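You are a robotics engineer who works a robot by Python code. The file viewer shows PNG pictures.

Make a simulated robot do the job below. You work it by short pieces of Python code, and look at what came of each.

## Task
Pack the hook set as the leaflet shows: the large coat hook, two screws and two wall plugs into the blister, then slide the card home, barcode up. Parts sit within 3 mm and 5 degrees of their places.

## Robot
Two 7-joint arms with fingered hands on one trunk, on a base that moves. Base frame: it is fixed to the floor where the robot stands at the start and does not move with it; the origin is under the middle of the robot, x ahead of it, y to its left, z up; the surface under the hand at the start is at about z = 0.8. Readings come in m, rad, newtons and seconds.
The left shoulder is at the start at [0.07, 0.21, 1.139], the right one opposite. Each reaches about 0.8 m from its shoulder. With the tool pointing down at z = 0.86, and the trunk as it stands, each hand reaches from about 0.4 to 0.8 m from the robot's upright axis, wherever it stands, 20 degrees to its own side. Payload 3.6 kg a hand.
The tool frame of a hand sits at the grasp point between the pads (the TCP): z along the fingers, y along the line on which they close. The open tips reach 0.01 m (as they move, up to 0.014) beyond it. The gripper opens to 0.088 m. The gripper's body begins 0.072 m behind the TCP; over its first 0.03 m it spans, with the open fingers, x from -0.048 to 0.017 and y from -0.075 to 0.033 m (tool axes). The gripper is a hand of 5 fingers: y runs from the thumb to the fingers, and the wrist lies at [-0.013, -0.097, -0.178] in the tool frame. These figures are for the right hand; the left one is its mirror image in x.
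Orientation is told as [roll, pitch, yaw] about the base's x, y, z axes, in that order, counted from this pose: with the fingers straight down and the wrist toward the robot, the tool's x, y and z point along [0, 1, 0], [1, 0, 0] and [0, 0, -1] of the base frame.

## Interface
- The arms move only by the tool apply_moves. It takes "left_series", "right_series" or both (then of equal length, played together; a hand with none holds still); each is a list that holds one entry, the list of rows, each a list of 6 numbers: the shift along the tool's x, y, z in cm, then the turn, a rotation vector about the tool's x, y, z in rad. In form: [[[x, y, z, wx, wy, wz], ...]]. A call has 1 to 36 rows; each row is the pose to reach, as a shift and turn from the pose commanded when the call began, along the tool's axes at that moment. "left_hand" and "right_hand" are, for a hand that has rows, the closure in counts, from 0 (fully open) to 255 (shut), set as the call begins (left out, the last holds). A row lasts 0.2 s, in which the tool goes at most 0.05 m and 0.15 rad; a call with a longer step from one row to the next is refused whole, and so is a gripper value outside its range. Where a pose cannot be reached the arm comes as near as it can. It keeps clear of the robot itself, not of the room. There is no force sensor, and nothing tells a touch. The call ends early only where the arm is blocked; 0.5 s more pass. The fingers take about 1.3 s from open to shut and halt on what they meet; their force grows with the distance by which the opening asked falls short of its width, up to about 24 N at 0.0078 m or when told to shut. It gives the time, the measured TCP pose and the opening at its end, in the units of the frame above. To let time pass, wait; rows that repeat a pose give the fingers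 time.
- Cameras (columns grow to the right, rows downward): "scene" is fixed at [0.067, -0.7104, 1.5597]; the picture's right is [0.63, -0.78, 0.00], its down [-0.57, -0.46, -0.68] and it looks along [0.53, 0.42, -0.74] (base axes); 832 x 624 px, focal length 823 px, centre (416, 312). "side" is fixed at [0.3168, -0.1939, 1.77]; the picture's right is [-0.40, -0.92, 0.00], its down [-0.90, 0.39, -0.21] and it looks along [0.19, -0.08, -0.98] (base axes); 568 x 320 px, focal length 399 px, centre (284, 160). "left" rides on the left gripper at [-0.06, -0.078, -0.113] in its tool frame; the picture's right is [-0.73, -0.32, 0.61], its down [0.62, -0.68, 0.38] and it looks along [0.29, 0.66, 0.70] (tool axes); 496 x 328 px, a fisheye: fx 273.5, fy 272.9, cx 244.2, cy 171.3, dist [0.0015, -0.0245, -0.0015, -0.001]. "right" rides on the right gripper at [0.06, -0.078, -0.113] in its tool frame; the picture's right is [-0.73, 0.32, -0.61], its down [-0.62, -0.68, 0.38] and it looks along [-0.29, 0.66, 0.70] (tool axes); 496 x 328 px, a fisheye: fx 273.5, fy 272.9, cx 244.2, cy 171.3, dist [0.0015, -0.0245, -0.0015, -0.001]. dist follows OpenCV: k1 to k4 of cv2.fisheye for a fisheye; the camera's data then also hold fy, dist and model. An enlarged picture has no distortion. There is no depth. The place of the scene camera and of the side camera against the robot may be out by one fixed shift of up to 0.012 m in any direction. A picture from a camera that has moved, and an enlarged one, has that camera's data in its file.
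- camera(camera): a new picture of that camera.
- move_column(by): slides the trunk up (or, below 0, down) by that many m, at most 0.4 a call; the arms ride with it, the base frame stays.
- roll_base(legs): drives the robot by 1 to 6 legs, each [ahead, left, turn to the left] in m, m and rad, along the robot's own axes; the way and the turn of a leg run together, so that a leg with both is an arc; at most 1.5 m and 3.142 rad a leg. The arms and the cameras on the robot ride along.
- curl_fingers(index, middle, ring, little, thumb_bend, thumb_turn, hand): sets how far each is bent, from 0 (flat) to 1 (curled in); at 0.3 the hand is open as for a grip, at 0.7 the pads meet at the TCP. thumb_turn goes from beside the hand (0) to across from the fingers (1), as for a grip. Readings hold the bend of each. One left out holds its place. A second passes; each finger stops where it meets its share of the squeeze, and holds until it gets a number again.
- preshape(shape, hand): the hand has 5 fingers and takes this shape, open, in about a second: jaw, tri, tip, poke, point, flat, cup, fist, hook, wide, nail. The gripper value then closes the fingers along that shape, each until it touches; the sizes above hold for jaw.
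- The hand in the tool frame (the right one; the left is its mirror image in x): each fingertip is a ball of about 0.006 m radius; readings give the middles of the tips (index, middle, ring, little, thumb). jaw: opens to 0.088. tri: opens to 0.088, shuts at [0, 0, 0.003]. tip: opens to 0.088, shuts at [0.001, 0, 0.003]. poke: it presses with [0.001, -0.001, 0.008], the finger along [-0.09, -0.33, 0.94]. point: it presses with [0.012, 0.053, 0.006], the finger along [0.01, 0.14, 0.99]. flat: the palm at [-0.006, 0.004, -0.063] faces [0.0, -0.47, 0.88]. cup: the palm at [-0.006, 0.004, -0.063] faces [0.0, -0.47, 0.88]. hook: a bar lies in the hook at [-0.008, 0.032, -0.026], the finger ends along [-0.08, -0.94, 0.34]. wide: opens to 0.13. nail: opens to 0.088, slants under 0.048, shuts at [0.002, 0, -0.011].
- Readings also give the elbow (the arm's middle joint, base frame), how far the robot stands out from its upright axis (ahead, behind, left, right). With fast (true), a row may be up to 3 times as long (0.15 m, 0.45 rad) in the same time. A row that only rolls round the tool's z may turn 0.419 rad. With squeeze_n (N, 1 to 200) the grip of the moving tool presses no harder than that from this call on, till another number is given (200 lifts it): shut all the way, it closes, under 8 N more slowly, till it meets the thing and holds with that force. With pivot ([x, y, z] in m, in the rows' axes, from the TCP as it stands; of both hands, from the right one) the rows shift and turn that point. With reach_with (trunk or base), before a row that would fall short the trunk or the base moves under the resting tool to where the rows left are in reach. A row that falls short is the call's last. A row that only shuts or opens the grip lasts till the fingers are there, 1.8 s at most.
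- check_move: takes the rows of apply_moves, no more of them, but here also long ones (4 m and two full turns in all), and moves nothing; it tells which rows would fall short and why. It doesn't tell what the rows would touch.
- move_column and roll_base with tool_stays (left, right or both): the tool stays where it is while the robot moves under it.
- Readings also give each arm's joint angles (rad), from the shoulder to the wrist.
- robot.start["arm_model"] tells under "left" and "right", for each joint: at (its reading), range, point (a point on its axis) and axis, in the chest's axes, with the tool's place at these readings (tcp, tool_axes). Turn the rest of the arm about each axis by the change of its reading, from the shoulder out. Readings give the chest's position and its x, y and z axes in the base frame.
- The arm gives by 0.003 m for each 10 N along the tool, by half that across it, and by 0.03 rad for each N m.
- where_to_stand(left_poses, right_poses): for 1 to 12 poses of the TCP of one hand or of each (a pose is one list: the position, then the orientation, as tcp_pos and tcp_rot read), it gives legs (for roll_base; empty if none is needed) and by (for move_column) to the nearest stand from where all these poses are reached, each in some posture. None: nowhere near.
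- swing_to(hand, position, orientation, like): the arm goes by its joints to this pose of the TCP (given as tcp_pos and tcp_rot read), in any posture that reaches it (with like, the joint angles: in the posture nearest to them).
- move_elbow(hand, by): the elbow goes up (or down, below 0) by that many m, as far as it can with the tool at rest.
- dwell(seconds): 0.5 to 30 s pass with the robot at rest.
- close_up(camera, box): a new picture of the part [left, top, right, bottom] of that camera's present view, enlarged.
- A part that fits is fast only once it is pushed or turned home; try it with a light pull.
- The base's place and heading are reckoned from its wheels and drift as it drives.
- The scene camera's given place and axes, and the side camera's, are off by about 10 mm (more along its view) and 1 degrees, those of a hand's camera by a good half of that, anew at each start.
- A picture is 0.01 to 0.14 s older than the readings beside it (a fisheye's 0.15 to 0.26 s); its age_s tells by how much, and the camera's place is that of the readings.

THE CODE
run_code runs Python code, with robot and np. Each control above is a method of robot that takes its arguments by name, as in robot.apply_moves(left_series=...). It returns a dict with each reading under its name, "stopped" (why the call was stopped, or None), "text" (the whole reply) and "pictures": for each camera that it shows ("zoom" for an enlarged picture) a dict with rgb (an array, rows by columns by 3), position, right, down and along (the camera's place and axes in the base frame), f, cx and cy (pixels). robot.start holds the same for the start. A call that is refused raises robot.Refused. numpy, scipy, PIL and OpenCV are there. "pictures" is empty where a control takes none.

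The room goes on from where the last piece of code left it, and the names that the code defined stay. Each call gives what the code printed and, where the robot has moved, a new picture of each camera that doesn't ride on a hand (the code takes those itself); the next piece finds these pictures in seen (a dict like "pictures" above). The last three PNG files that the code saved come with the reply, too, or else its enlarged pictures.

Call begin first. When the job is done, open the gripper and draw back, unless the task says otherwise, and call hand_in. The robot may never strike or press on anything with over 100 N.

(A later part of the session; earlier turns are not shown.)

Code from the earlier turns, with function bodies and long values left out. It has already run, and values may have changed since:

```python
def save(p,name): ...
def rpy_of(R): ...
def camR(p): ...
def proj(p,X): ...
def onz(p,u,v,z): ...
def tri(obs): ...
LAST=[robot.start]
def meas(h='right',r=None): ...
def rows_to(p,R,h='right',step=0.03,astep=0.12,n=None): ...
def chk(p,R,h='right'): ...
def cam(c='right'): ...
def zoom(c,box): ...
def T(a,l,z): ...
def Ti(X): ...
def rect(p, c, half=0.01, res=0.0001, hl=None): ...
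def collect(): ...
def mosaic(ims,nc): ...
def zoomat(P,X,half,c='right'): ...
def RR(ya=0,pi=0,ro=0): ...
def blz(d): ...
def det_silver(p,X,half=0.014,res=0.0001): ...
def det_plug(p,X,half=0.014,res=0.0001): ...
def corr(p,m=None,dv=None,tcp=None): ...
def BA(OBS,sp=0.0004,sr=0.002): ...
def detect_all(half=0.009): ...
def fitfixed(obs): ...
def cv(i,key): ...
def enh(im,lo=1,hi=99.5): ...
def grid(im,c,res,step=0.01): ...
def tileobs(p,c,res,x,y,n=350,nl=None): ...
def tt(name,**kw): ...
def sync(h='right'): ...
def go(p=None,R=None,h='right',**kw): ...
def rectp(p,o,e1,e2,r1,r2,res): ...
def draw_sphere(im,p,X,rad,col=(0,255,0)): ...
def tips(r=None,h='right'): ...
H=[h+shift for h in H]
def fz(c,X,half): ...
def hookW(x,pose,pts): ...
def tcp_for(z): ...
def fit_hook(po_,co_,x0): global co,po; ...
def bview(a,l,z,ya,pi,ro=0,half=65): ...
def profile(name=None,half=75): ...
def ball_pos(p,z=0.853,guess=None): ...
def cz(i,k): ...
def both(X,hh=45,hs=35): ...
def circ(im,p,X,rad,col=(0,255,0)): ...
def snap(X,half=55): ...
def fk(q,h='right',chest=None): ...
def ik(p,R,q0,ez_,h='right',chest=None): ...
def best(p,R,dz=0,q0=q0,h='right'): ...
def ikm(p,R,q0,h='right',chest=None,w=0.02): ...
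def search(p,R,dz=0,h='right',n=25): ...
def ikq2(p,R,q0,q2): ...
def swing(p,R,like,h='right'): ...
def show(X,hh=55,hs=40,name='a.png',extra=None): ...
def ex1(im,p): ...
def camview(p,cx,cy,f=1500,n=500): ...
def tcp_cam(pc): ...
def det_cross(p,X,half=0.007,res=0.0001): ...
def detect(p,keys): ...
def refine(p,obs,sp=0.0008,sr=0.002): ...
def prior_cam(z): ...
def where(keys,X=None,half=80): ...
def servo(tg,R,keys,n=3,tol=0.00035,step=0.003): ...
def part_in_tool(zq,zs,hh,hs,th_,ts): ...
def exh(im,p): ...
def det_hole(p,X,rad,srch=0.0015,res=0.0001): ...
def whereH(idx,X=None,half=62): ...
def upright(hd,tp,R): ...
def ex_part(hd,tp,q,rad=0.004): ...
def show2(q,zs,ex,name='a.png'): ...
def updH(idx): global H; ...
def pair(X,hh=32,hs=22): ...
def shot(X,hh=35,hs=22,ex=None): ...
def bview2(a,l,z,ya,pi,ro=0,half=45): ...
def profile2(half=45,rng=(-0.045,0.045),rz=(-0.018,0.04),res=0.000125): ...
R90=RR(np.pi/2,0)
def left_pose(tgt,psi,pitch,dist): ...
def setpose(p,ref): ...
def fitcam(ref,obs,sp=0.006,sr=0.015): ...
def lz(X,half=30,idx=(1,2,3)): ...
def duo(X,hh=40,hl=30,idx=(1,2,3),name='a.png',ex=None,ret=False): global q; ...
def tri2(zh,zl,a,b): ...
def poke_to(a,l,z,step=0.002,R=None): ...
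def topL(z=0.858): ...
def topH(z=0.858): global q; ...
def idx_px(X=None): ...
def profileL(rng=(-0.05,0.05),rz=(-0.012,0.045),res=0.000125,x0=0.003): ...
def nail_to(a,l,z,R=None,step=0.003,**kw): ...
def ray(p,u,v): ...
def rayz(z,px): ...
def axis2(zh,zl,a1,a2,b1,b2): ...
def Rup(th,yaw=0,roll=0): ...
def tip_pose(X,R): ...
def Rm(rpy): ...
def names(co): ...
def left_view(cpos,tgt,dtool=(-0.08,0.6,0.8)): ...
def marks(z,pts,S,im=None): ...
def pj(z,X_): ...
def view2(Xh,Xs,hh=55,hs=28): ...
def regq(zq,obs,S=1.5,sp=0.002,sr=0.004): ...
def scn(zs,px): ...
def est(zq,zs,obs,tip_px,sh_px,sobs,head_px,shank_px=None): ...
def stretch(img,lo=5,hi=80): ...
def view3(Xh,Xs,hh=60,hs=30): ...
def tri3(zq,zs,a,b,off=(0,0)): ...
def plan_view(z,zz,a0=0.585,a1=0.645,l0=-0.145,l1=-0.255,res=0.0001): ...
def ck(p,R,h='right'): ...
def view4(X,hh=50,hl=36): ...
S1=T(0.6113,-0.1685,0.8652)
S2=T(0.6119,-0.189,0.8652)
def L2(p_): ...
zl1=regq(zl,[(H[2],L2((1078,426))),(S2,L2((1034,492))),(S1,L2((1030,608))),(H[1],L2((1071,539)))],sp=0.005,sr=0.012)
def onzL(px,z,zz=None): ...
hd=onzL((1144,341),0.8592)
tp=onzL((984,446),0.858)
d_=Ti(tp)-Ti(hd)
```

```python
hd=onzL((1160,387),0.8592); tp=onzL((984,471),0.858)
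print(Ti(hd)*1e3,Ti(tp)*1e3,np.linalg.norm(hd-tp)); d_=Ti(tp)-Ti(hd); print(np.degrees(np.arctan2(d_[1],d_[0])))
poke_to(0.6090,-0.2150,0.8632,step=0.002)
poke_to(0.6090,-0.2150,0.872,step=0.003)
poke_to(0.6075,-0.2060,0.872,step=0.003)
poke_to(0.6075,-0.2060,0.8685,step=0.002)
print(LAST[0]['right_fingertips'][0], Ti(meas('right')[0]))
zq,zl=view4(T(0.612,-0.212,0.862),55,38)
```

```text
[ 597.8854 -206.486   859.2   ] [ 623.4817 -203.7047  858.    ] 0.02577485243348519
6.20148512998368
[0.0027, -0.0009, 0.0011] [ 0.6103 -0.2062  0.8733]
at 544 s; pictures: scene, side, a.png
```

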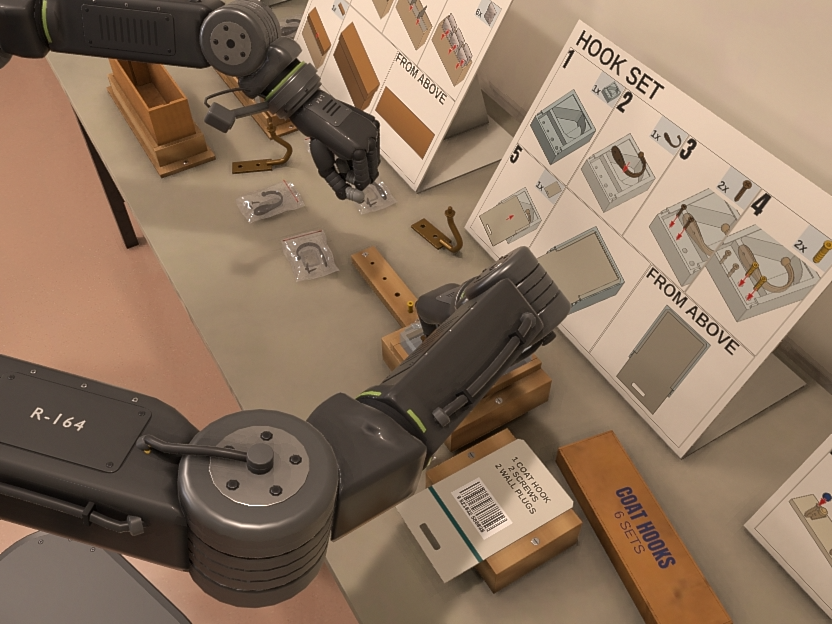

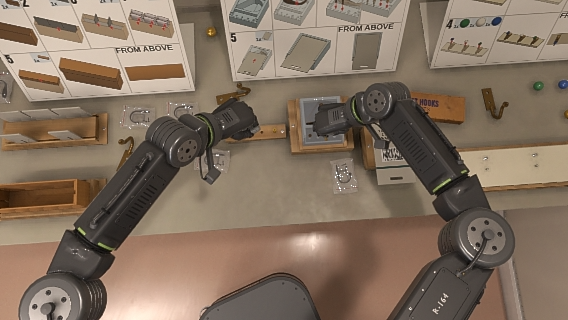

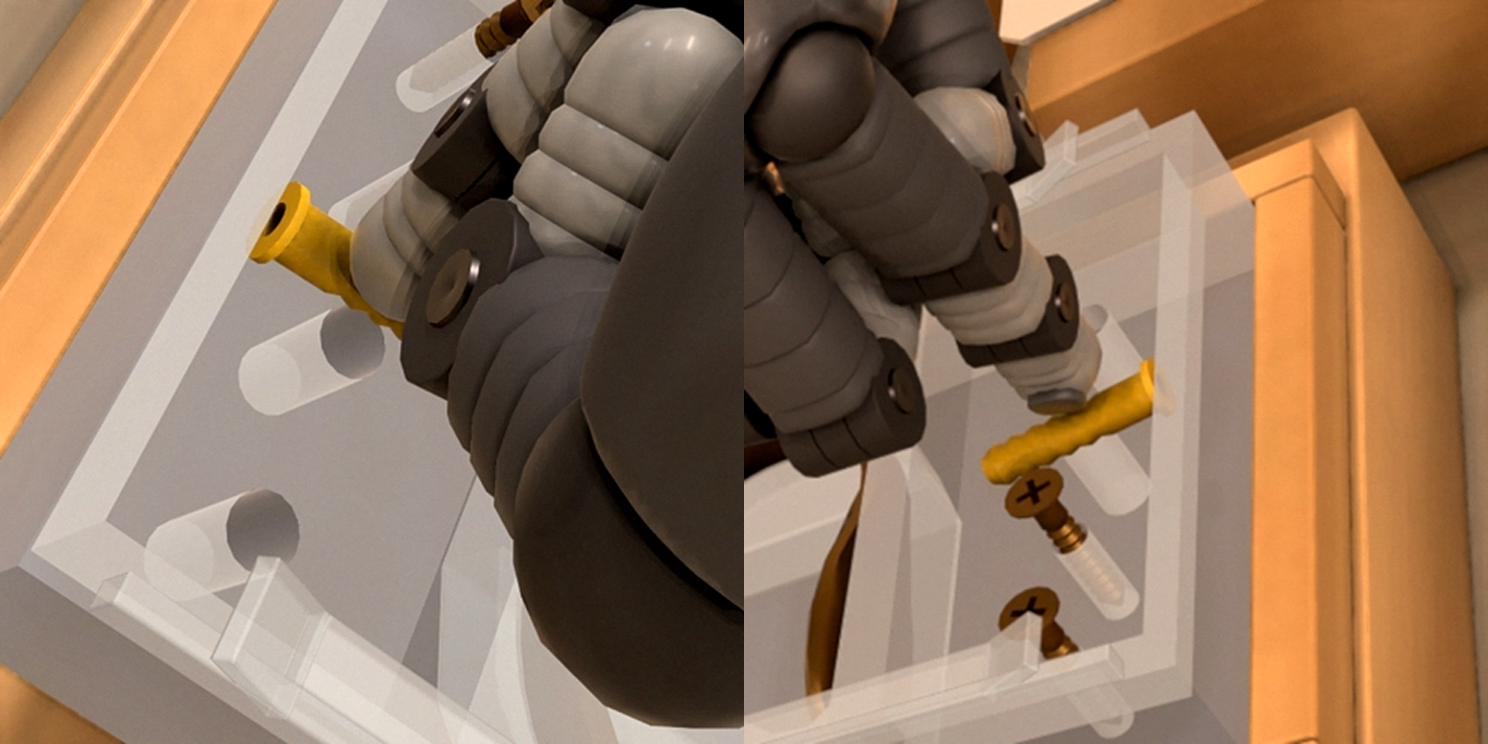

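```python
poke_to(0.6075,-0.2052,0.8665,step=0.001)
print(LAST[0]['right_fingertips'][0], Ti(meas('right')[0]))
poke_to(0.6125,-0.2040,0.8662,step=0.001)
print(LAST[0]['right_fingertips'][0], Ti(meas('right')[0]))
zq,zl=view4(T(0.612,-0.212,0.862),55,38)
```

```text
[0.0027, -0.0009, 0.0011] [ 0.6104 -0.2051  0.8705]
[0.0027, -0.0009, 0.0011] [ 0.6138 -0.2041  0.871 ]
at 547 s; pictures: scene, side, a.png
```

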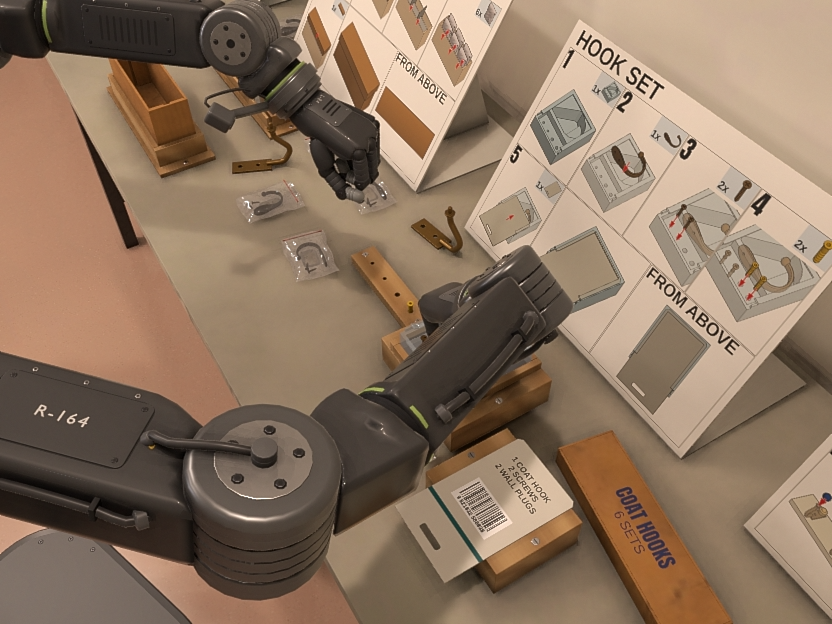

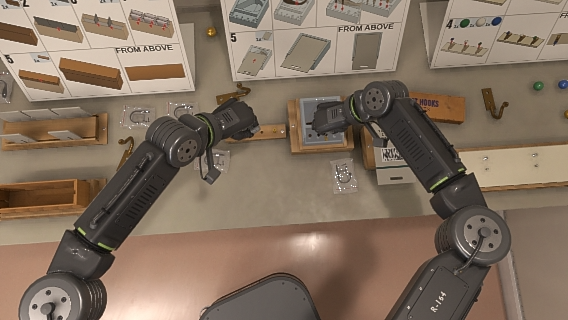

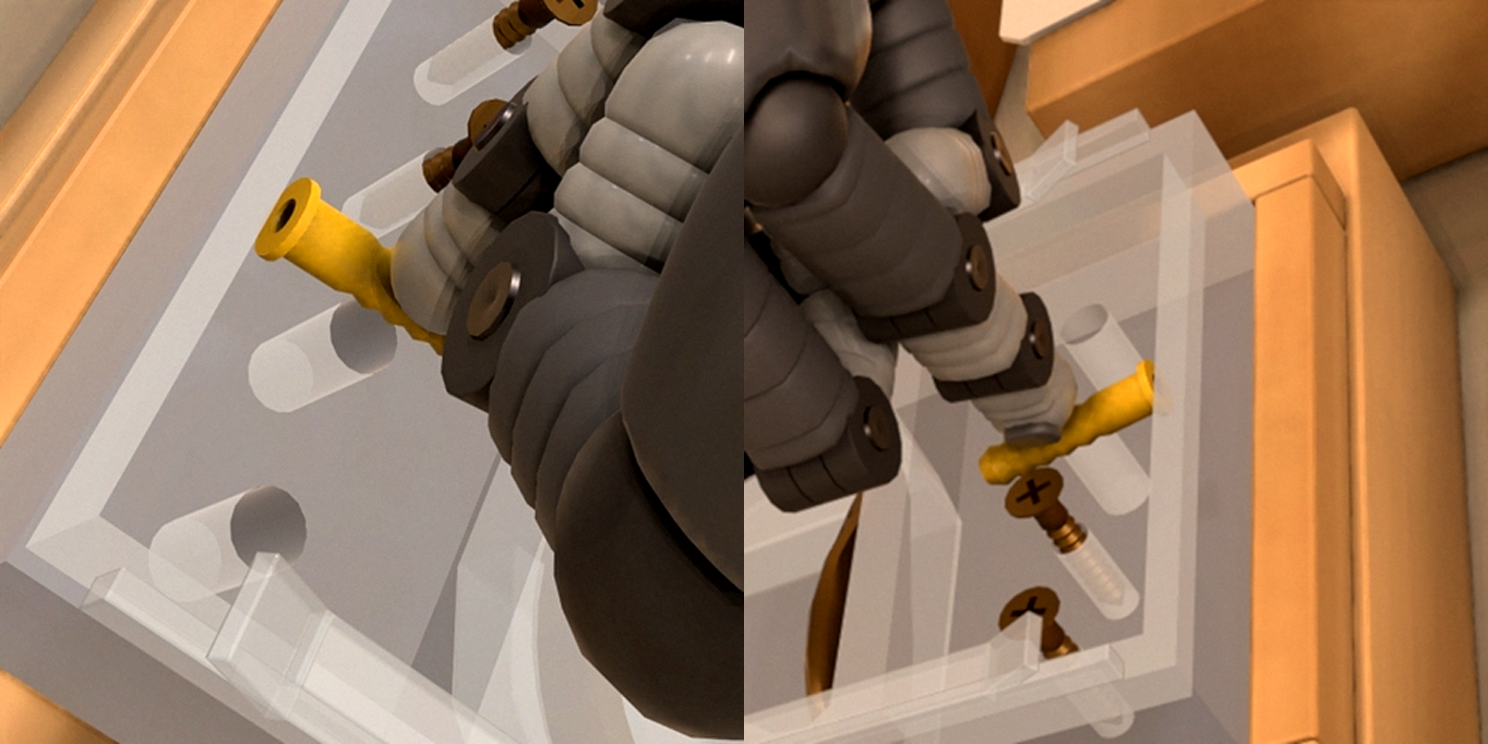

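```python
poke_to(0.6125,-0.2040,0.870,step=0.002)
poke_to(0.6055,-0.2050,0.870,step=0.003)
poke_to(0.6055,-0.2050,0.8652,step=0.0012)
print(LAST[0]['right_fingertips'][0], Ti(meas('right')[0]))
poke_to(0.6110,-0.2040,0.8650,step=0.001)
print(LAST[0]['right_fingertips'][0], Ti(meas('right')[0]))
zq,zl=view4(T(0.612,-0.212,0.862),55,38)
```

```text
[0.0027, -0.0009, 0.0011] [ 0.6084 -0.2048  0.8711]
[0.0025, 0.0, 0.0028] [ 0.6124 -0.2038  0.87  ]
at 552 s; pictures: scene, side, a.png
```

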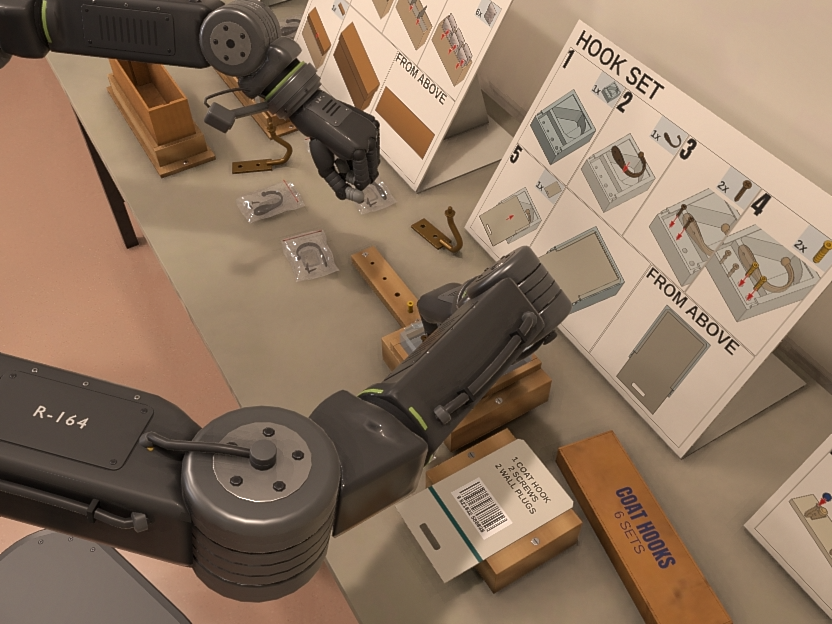

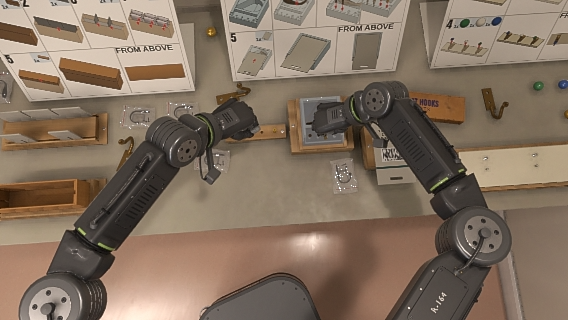

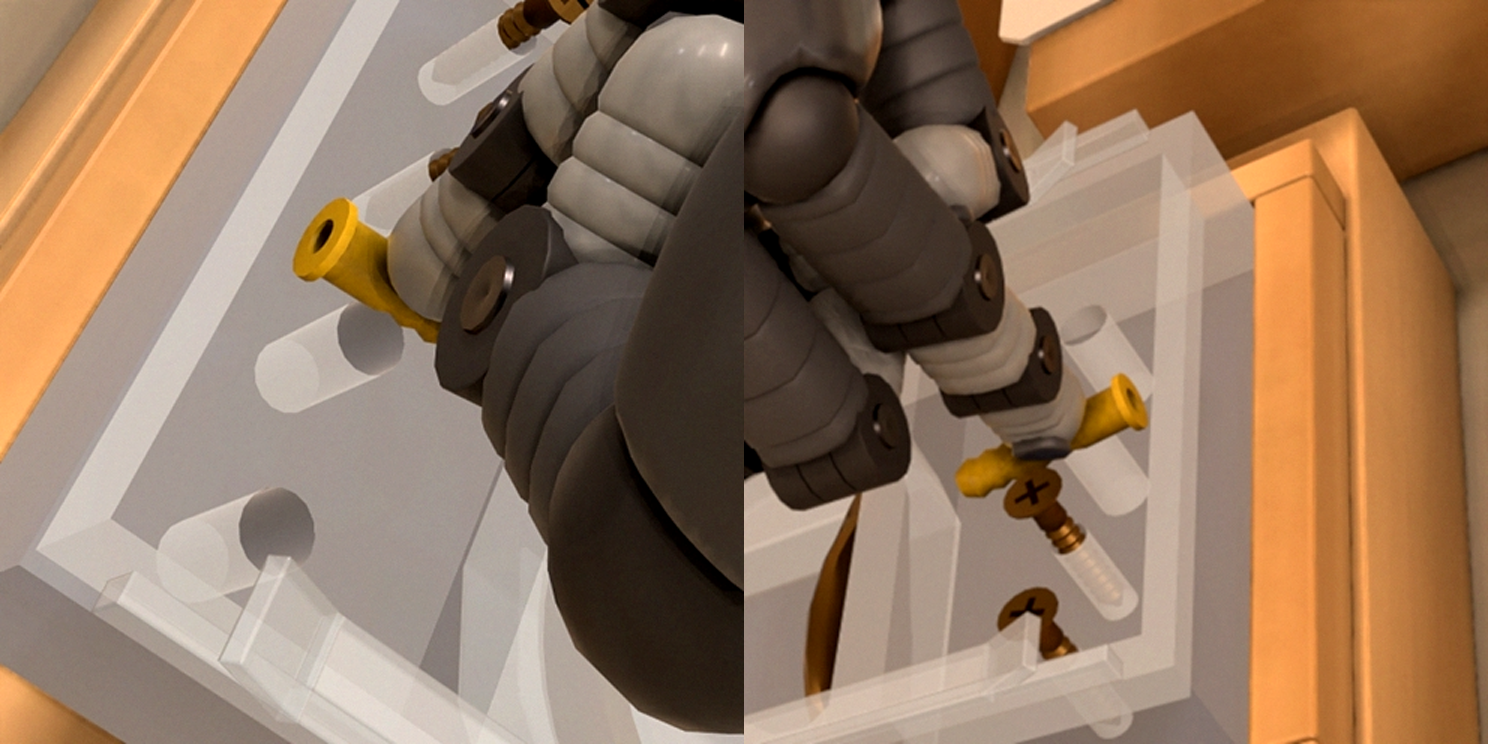

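```python
poke_to(0.6110,-0.2040,0.872,step=0.002)
poke_to(0.6135,-0.2165,0.872,step=0.003)
poke_to(0.6135,-0.2165,0.8632,step=0.003)
poke_to(0.6142,-0.2068,0.8632,step=0.001)
poke_to(0.6142,-0.2110,0.8640,step=0.002)
poke_to(0.6142,-0.2250,0.890,step=0.008)
zq,zl=view4(T(0.612,-0.212,0.862),55,38)
```

```text
at 561 s; pictures: scene, side, a.png
```

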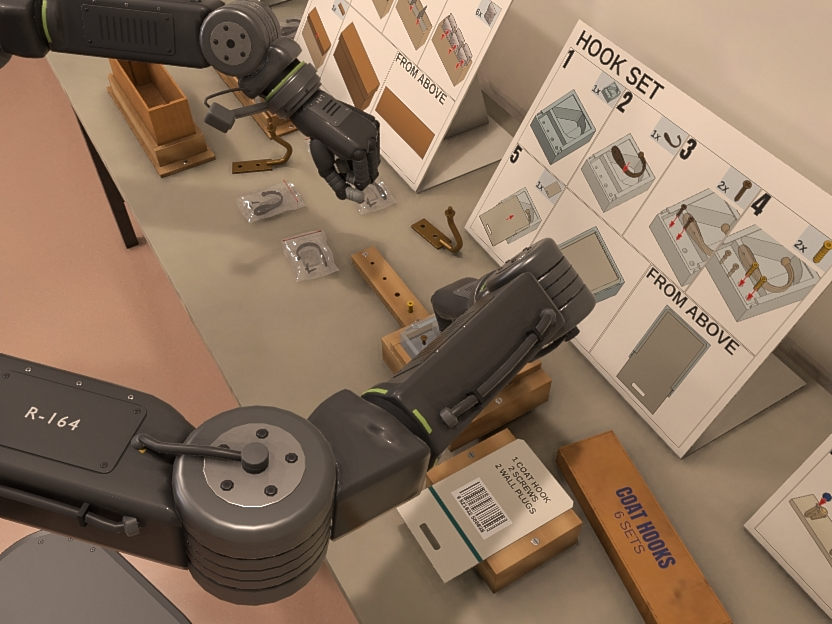

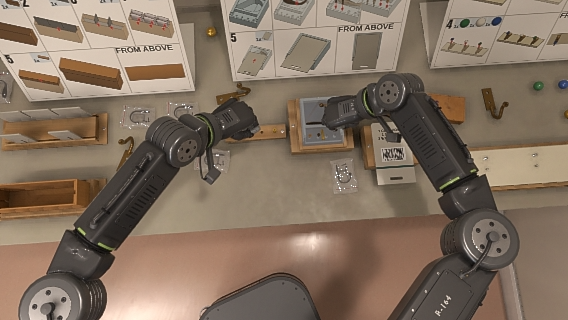

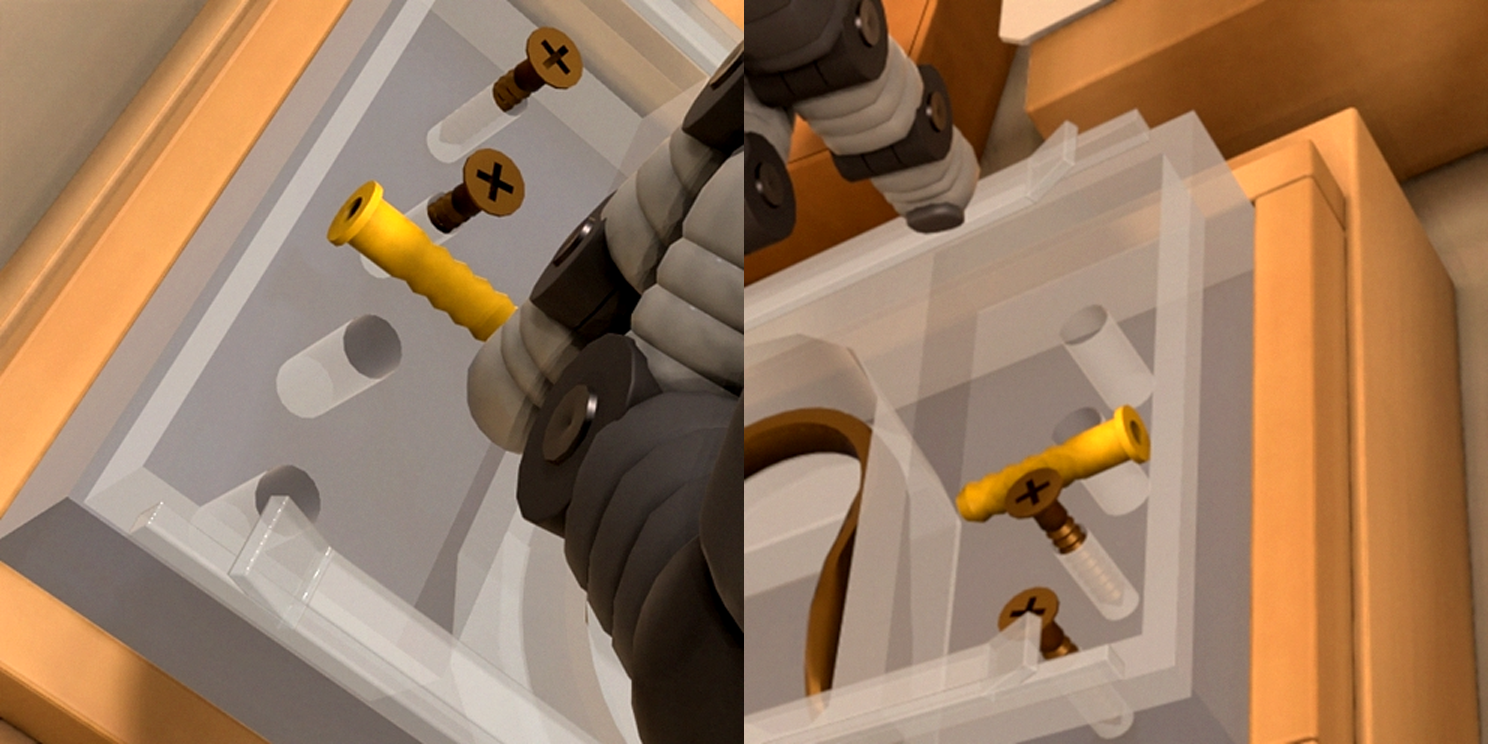

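```python
hd=onzL((1135,433),0.8592); tp=onzL((960,507),0.858)
print(Ti(hd)*1e3,Ti(tp)*1e3,np.linalg.norm(hd-tp)); d_=Ti(tp)-Ti(hd); print(np.degrees(np.arctan2(d_[1],d_[0])))
go(T(0.62,-0.21,0.93),R90,step=0.015)
r=robot.preshape(shape='nail',hand='right'); LAST[0]=r
r=robot.apply_moves(right_series=[[[0,0,0,0,0,0]]*2],right_hand=231,squeeze_n=5); LAST[0]=r
print(r['right_finger_gap'],r['right_fingertips'])
R87=RR(np.radians(87),0,0)
nail_to(0.6192,-0.1985,0.8765,R87,step=0.01)
pm,Rn=meas('right'); print(Ti(pm))
zq,zl=view4(T(0.616,-0.203,0.874),60,42)
for i_ in range(4): print(i_,pj(zq,H[i_])*1.5,pj(zl,H[i_])*1.5+[744,0])
```

```text
[ 601.1172 -199.6013  859.2   ] [ 626.7567 -198.318   858.    ] 0.025699628570424172
2.8652579152576787
at [ 0.5141 -0.4074  0.9302] rpy [-0.006 -0.001  1.225] err mm [ 1.6545 -0.0922  0.2   ] gap 0.0002 t 562.4
0.0078 [[0.0035, 0.008, -0.009], [-0.0078, -0.0032, -0.0407], [-0.0204, -0.0061, -0.0466], [-0.0318, -0.007, -0.0521], [0.0008, -0.0114, -0.0121]]
[ 0.623  -0.1992  0.8737]
0 [353.0979 131.4536] [1162.8993  655.8988]
1 [286.7408 271.2307] [1168.4388  547.1459]
2 [208.9359 433.1751] [1174.0697  445.822 ]
3 [115.4169 627.3043] [1179.5583  350.5478]
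at 568 s; pictures: scene, side, a.png
```

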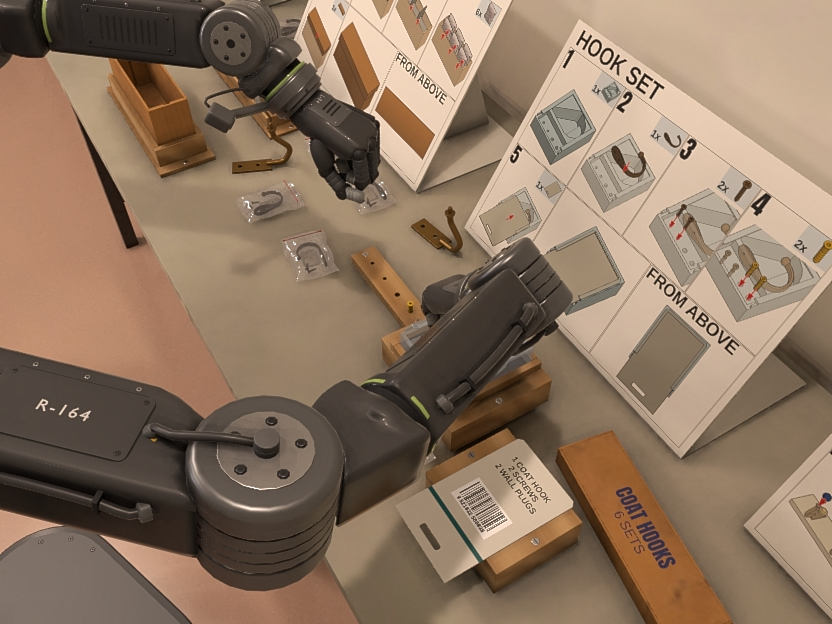

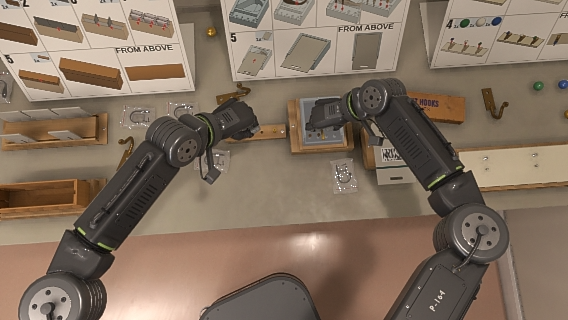

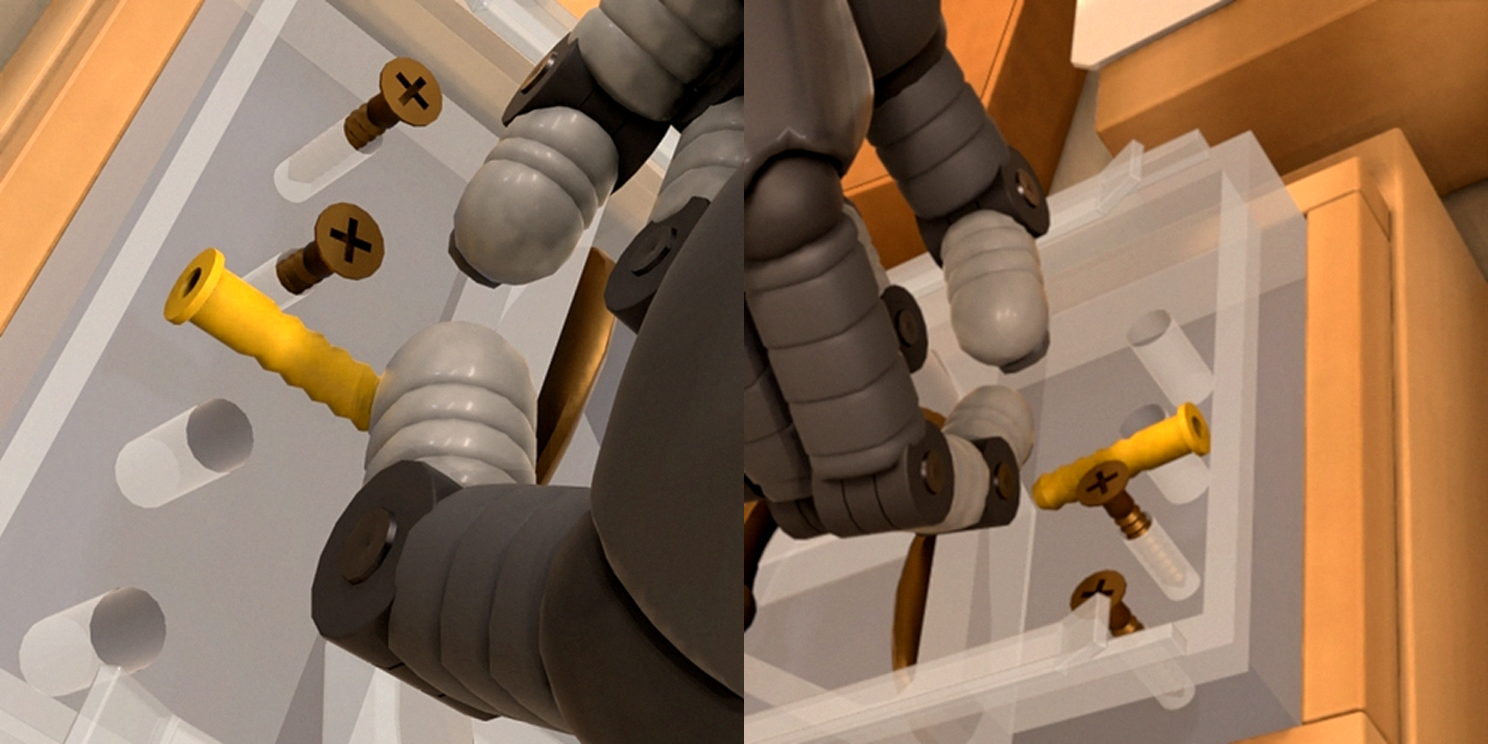

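```python
zl1=regq(zl,[(H[2],L2((1144,421))),(S2,L2((1103,482))),(H[3],L2((1149,328))),(H[1],L2((1136,525)))],sp=0.005,sr=0.012)
zq1=regq(zq,[(H[2],(220,435)),(H[3],(128,629)),(S2,(350,240)),(S1,(411,92))])
P={}
for nm_,a_,b_ in [('ipin',(541,72),(1003,480)),('tpin',(370,545),(1027,187)),('iball',(518,222),(990,427)),('tball',(460,394),(998,320)),('plughead',(193,282),(1197,428))]:
    Y,e=tri2(zq1,zl1,a_,b_); P[nm_]=Y; print(nm_,Ti(Y)*1e3,e,Rn.T@(Y-pm)*1e3)
def width(z,pin,f_px,b_px):
    xa=Rn[:,0]; o_,d_=rayz(z,f_px); F=o_+d_*((pin-xa*0.0007-o_)@xa)/(d_@xa)
    o_,d2=rayz(z,b_px); M=np.stack([xa,-d2],1); t_=np.linalg.lstsq(M,o_-F,rcond=None)[0]
    return Ti(F)*1e3,Ti(F+xa*t_[0])*1e3,t_[0]*1e3,np.linalg.norm(F-pin)*1e3
print('thumb',width(zq1,P['tpin'],(320,636),(488,718)))
print('index',width(zq1,P['ipin'],(505,122),(620,188)))
print('index L',width(zl1,P['ipin'],L2((1005,525)),L2((938,535))))
print('thumb L',width(zl1,P['tpin'],L2((1035,238)),L2((940,266))))
```

```text
reg [-0.65  0.4  -2.29] [ 0.0097  0.0049 -0.0011] [-0.5  1.7 -1.3  0.1  0.4 -0.5  1.5 -1.2]
reg [-0.71 -0.19 -0.69] [ 0.0031  0.0017 -0.0061] [-1.5 -1.5 -0.8 -0.5  1.9  2.4  0.6 -0.3]
ipin [ 615.0334 -174.4416  885.4123] [0.24, 0.24] [  9.1469  24.2968 -11.688 ]
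tpin [ 613.2017 -227.3865  889.4732] [0.26, 0.26] [  8.341  -28.6696 -15.8018]
iball [ 619.6322 -188.6805  882.5122] [0.29, 0.29] [ 3.845  10.3015 -8.8019]
tball [ 619.2559 -208.5183  883.736 ] [0.37, 0.37] [  3.2334  -9.5292 -10.0455]
plughead [ 600.9768 -199.2594  859.4135] [0.07, 0.07] [21.9508 -1.2159 14.2853]
thumb (array([ 613.5982, -233.493 ,  885.6173]), array([ 628.4635, -234.2339,  885.6173]), np.float64(-14.883691533416659), np.float64(7.232862303661109))
index (array([ 615.5686, -177.7657,  880.2448]), array([ 629.0554, -178.4379,  880.2448]), np.float64(-13.503602973913782), np.float64(6.167588663940542))
index L (array([ 616.0074, -168.9594,  882.739 ]), array([ 625.6979, -169.4424,  882.739 ]), np.float64(-9.70250445813697), np.float64(6.176567573637867))
thumb L (array([ 614.192 , -221.5792,  884.9324]), array([ 629.2301, -222.3286,  884.9324]), np.float64(-15.056826303282804), np.float64(7.438032146165117))
at 568 s; pictures: none, as the robot has not moved
```

```python
go(T(0.615,-0.205,0.93),R90,step=0.015)
r=robot.preshape(shape='poke',hand='right'); LAST[0]=r
r=robot.apply_moves(right_series=[[[0,0,0,0,0,0]]*2],right_hand=255); LAST[0]=r
print(r['right_fingertips'][0])
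poke_to(0.6215,-0.1992,0.880,step=0.015)
poke_to(0.6215,-0.1992,0.869,step=0.003)
print(LAST[0]['right_fingertips'][0], Ti(meas('right')[0]))
zq,zl=view4(T(0.612,-0.212,0.862),55,38)
```

```text
at [ 0.5079 -0.4015  0.9298] rpy [-0.004  0.001  1.229] err mm [-1.5311 -0.5886 -0.2   ] gap 0.0076 t 569.7
[0.0016, 0.0001, 0.002]
[0.002, -0.0008, 0.0015] [ 0.6238 -0.2006  0.8739]
at 575 s; pictures: scene, side, a.png
```

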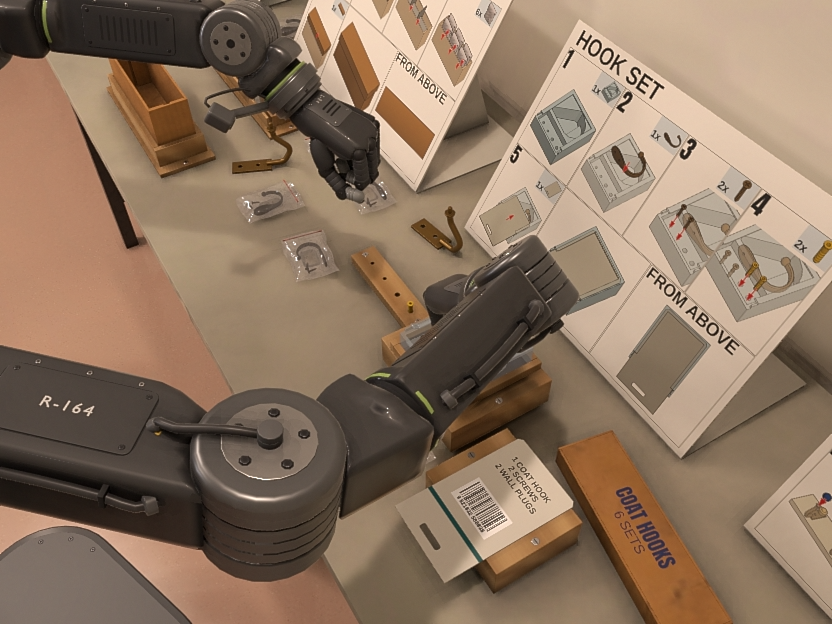

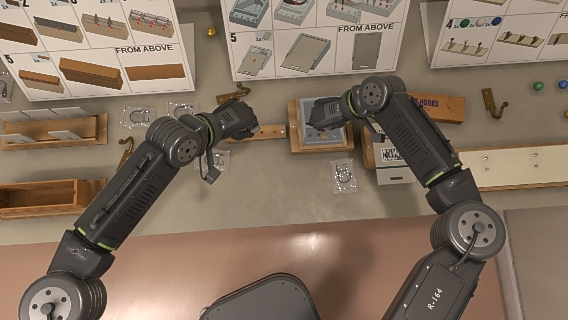

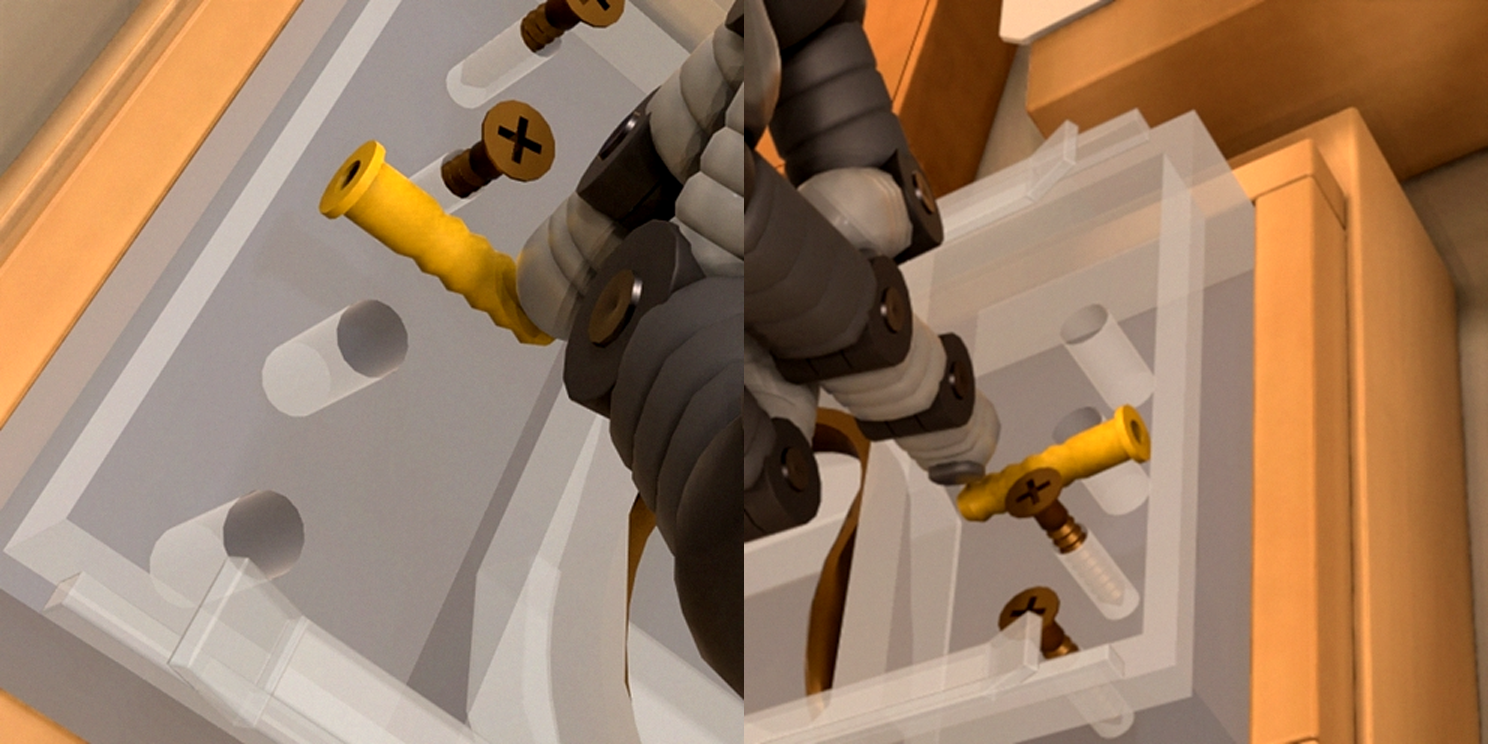

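```python
poke_to(0.6212,-0.1984,0.8645,step=0.0012)
print(LAST[0]['right_fingertips'][0], Ti(meas('right')[0]))
poke_to(0.6150,-0.1990,0.8645,step=0.001)
print(LAST[0]['right_fingertips'][0], Ti(meas('right')[0]))
zq,zl=view4(T(0.612,-0.212,0.862),55,38)
```

```text
[0.002, -0.0008, 0.0015] [ 0.6229 -0.1984  0.8703]
[0.0026, 0.0006, 0.0029] [ 0.6175 -0.1994  0.8697]
at 579 s; pictures: scene, side, a.png
```

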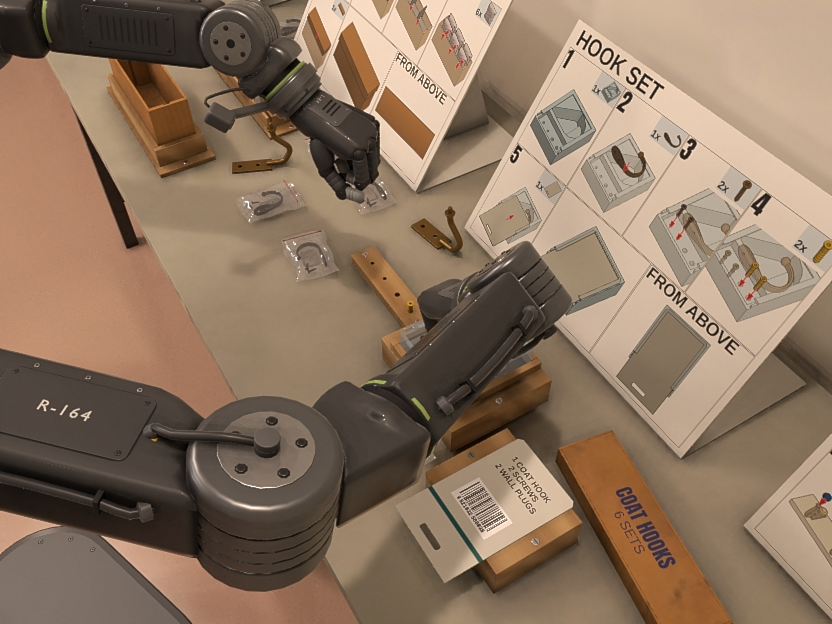

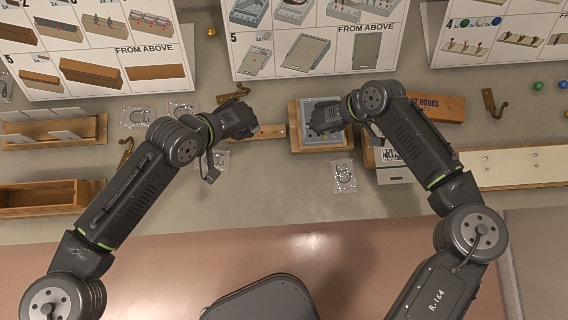

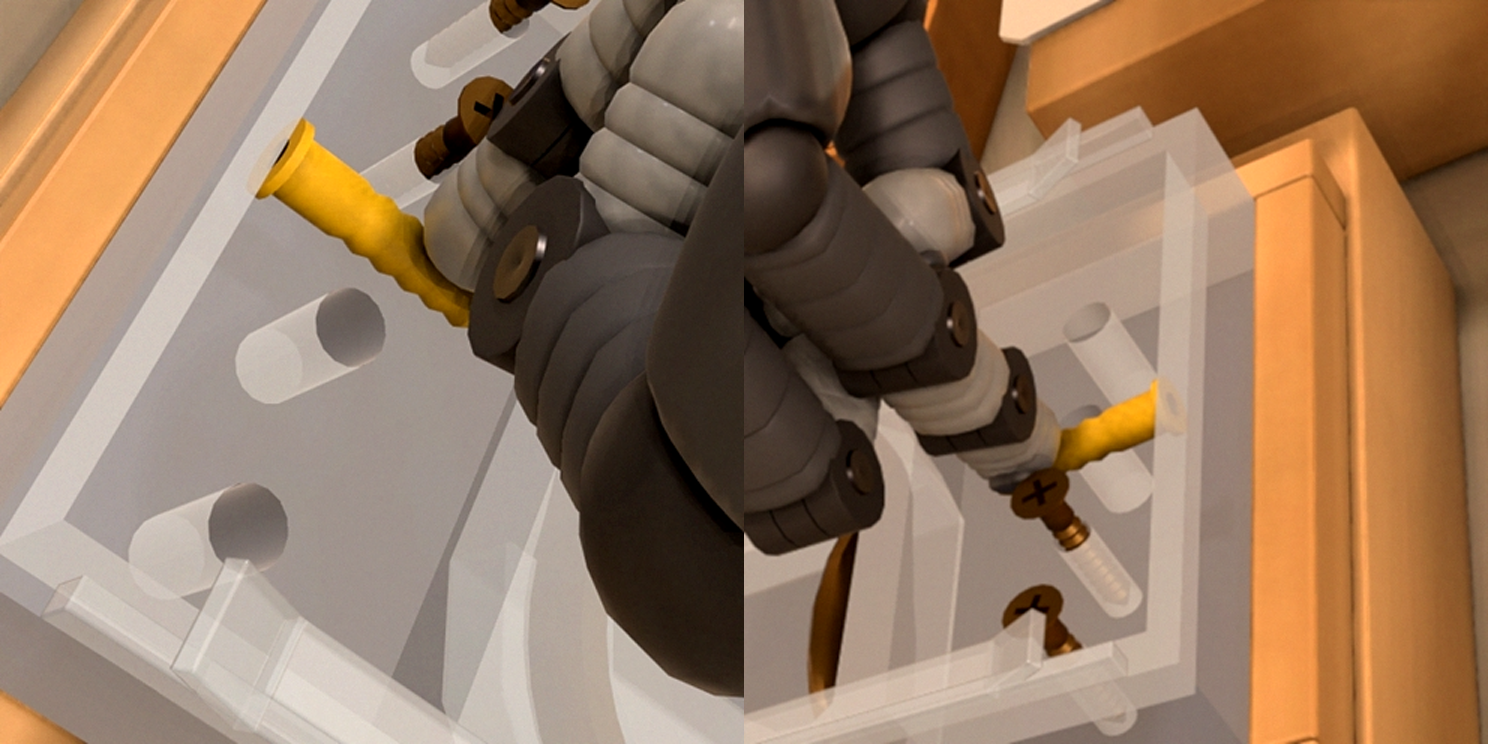

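```python
poke_to(0.6152,-0.1995,0.874,step=0.002)
go(T(0.61,-0.205,0.93),R90,step=0.015)
r=robot.preshape(shape='nail',hand='right'); LAST[0]=r
r=robot.apply_moves(right_series=[[[0,0,0,0,0,0]]*2],right_hand=230,squeeze_n=5); LAST[0]=r
print(r['right_finger_gap'],r['right_fingertips'])
R94=RR(np.radians(94),0,0)
nail_to(0.6012,-0.2,0.8765,R94,step=0.01)
pm,Rn=meas('right'); print(Ti(pm))
zq,zl=view4(T(0.606,-0.203,0.872),60,42)
for i_ in range(4): print(i_,pj(zq,H[i_])*1.5,pj(zl,H[i_])*1.5+[744,0])
```

```text
at [ 0.5059 -0.4006  0.9287] rpy [-0.004  0.001  1.229] err mm [ 1.1743 -1.3796 -1.3   ] gap 0.0001 t 581.3
0.0096 [[0.0031, 0.0109, -0.0103], [-0.0086, -0.0036, -0.0394], [-0.0204, -0.0058, -0.0463], [-0.0301, -0.0066, -0.0513], [0.0019, -0.011, -0.0118]]
[ 0.6038 -0.1991  0.874 ]
0 [441.9065 193.1802] [1091.585  668.846]
1 [373.0376 322.5458] [1096.9512  563.3603]
2 [292.2103 472.778 ] [1102.4066  465.081 ]
3 [194.7143 653.4454] [1107.7243  372.6699]
at 587 s; pictures: scene, side, a.png
```

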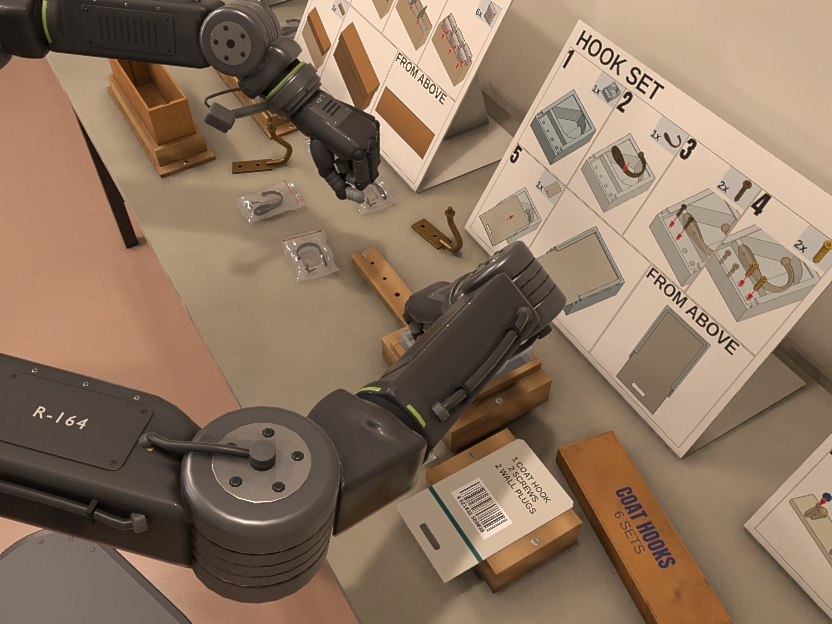

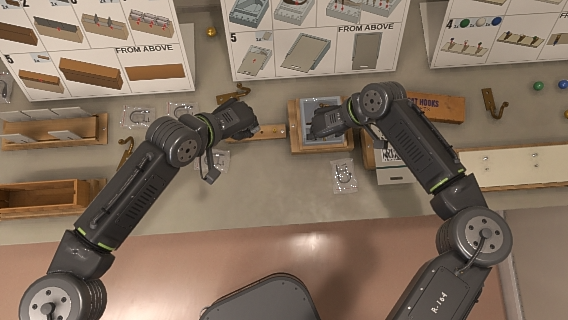

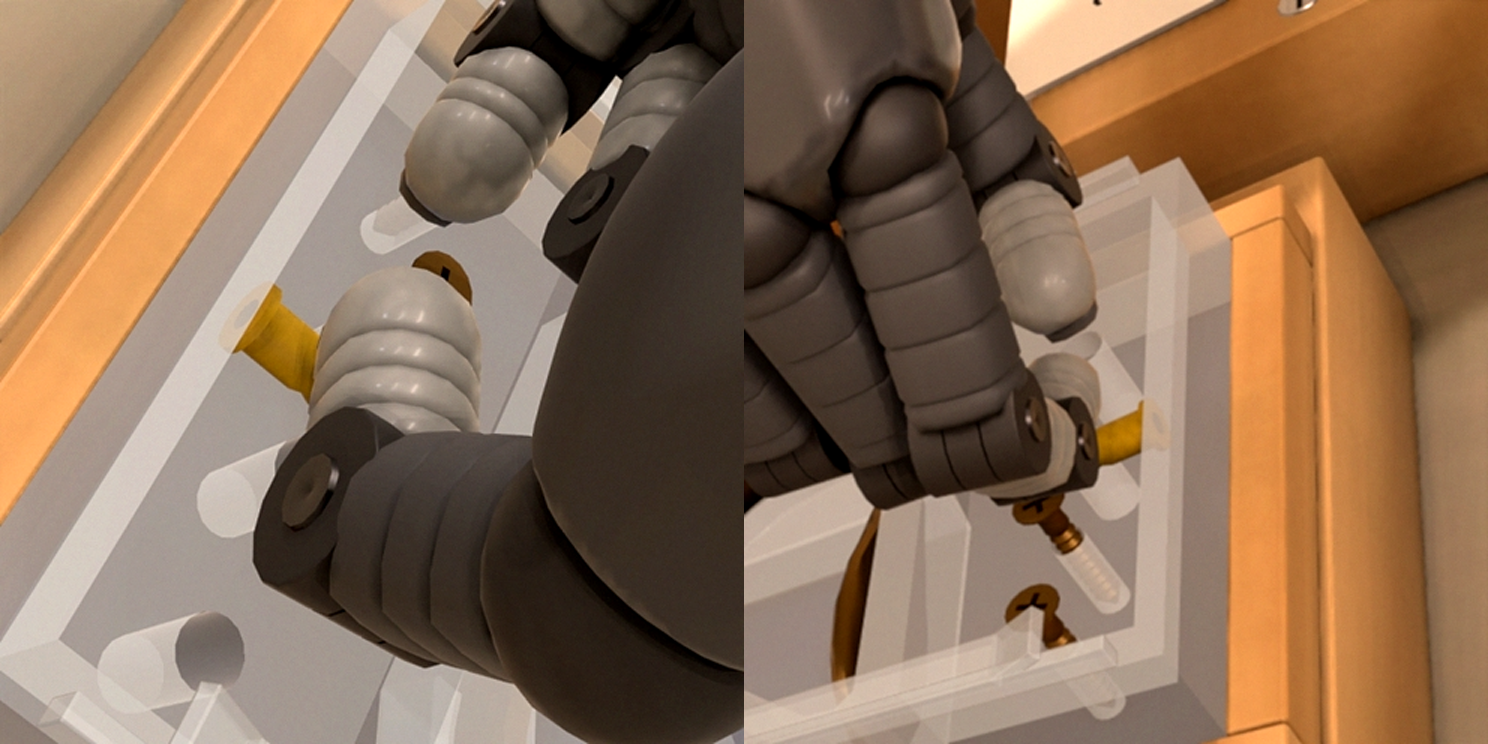

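```python
dn=np.array([0,0,-0.015])
zl1=regq(zl,[(H[1],L2((1068,541))),(S1,L2((1032,605))),(H[3],L2((1079,349))),(H[1]+dn,L2((1113,600)))],sp=0.005,sr=0.012)
zq1=regq(zq,[(H[3],(210,648)),(H[3]+dn,(133,678)),(H[2]+dn,(229,501)),(H[0]+dn,(382,232))])
for nm_,a_,b_ in [('ipin',(488,17),(1083,441)),('tpin',(310,492),(1062,160)),('iball',(468,160),(1062,392)),('tball',(402,338),(1050,287)),('plughead',(248,318),(1156,424)),('cornerR',(62,640),(1152,195)),('cornerL',(415,55),(1134,630))]:
    Y,e=tri2(zq1,zl1,a_,b_); P[nm_]=Y; print(nm_,Ti(Y)*1e3,e,Rn.T@(Y-pm)*1e3)
```

```text
reg [ 1.74  0.66 -5.02] [ 0.0045  0.007  -0.0074] [ 0.6 -0.9 -0.8  1.4  0.3  0.8 -0.1 -1.3]
reg [ 0.24 -0.37 -1.96] [0.0025 0.0041 0.0022] [ 1.6  4.1 -1.2 -4.7  0.2  0.5 -1.  -0.1]
ipin [ 594.32   -175.7717  884.5424] [0.71, 0.71] [  7.9264  23.9387 -10.5264]
tpin [ 597.9598 -229.5219  888.8368] [0.03, 0.03] [  7.8461 -29.9301 -14.8746]
iball [ 599.5745 -189.353   882.2183] [0.0, 0.0] [ 3.5841 10.0373 -8.2119]
tball [ 601.4067 -210.112   883.4263] [0.16, 0.16] [  3.1281 -10.7963  -9.4402]
plughead [ 596.7922 -202.3547  858.7752] [0.06, 0.06] [ 7.244  -2.7753 15.2148]
cornerR [ 594.0606 -240.7064  868.3778] [0.21, 0.21] [ 12.4971 -40.8527   5.5688]
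cornerL [ 597.7388 -162.775   860.6437] [0.76, 0.76] [ 3.6792 36.6569 13.3893]
at 587 s; pictures: none, as the robot has not moved
```

```python
nail_to(0.6024,-0.2012,0.874,R94,step=0.001)
for z_ in [0.869,0.8635]:
    nail_to(0.6024,-0.2012,z_,R94,step=0.0015)
    print(Ti(meas('right')[0]),LAST[0]['right_fingertips'][0],LAST[0]['right_fingertips'][4])
pm,Rn=meas('right')
zq,zl=view4(T(0.606,-0.203,0.868),64,42)
```

```text
[ 0.605  -0.2015  0.8666] [0.0031, 0.0109, -0.0103] [0.0019, -0.011, -0.0118]
[ 0.6044 -0.2014  0.8617] [0.0031, 0.0109, -0.0103] [0.0019, -0.011, -0.0118]
at 591 s; pictures: scene, side, a.png
```

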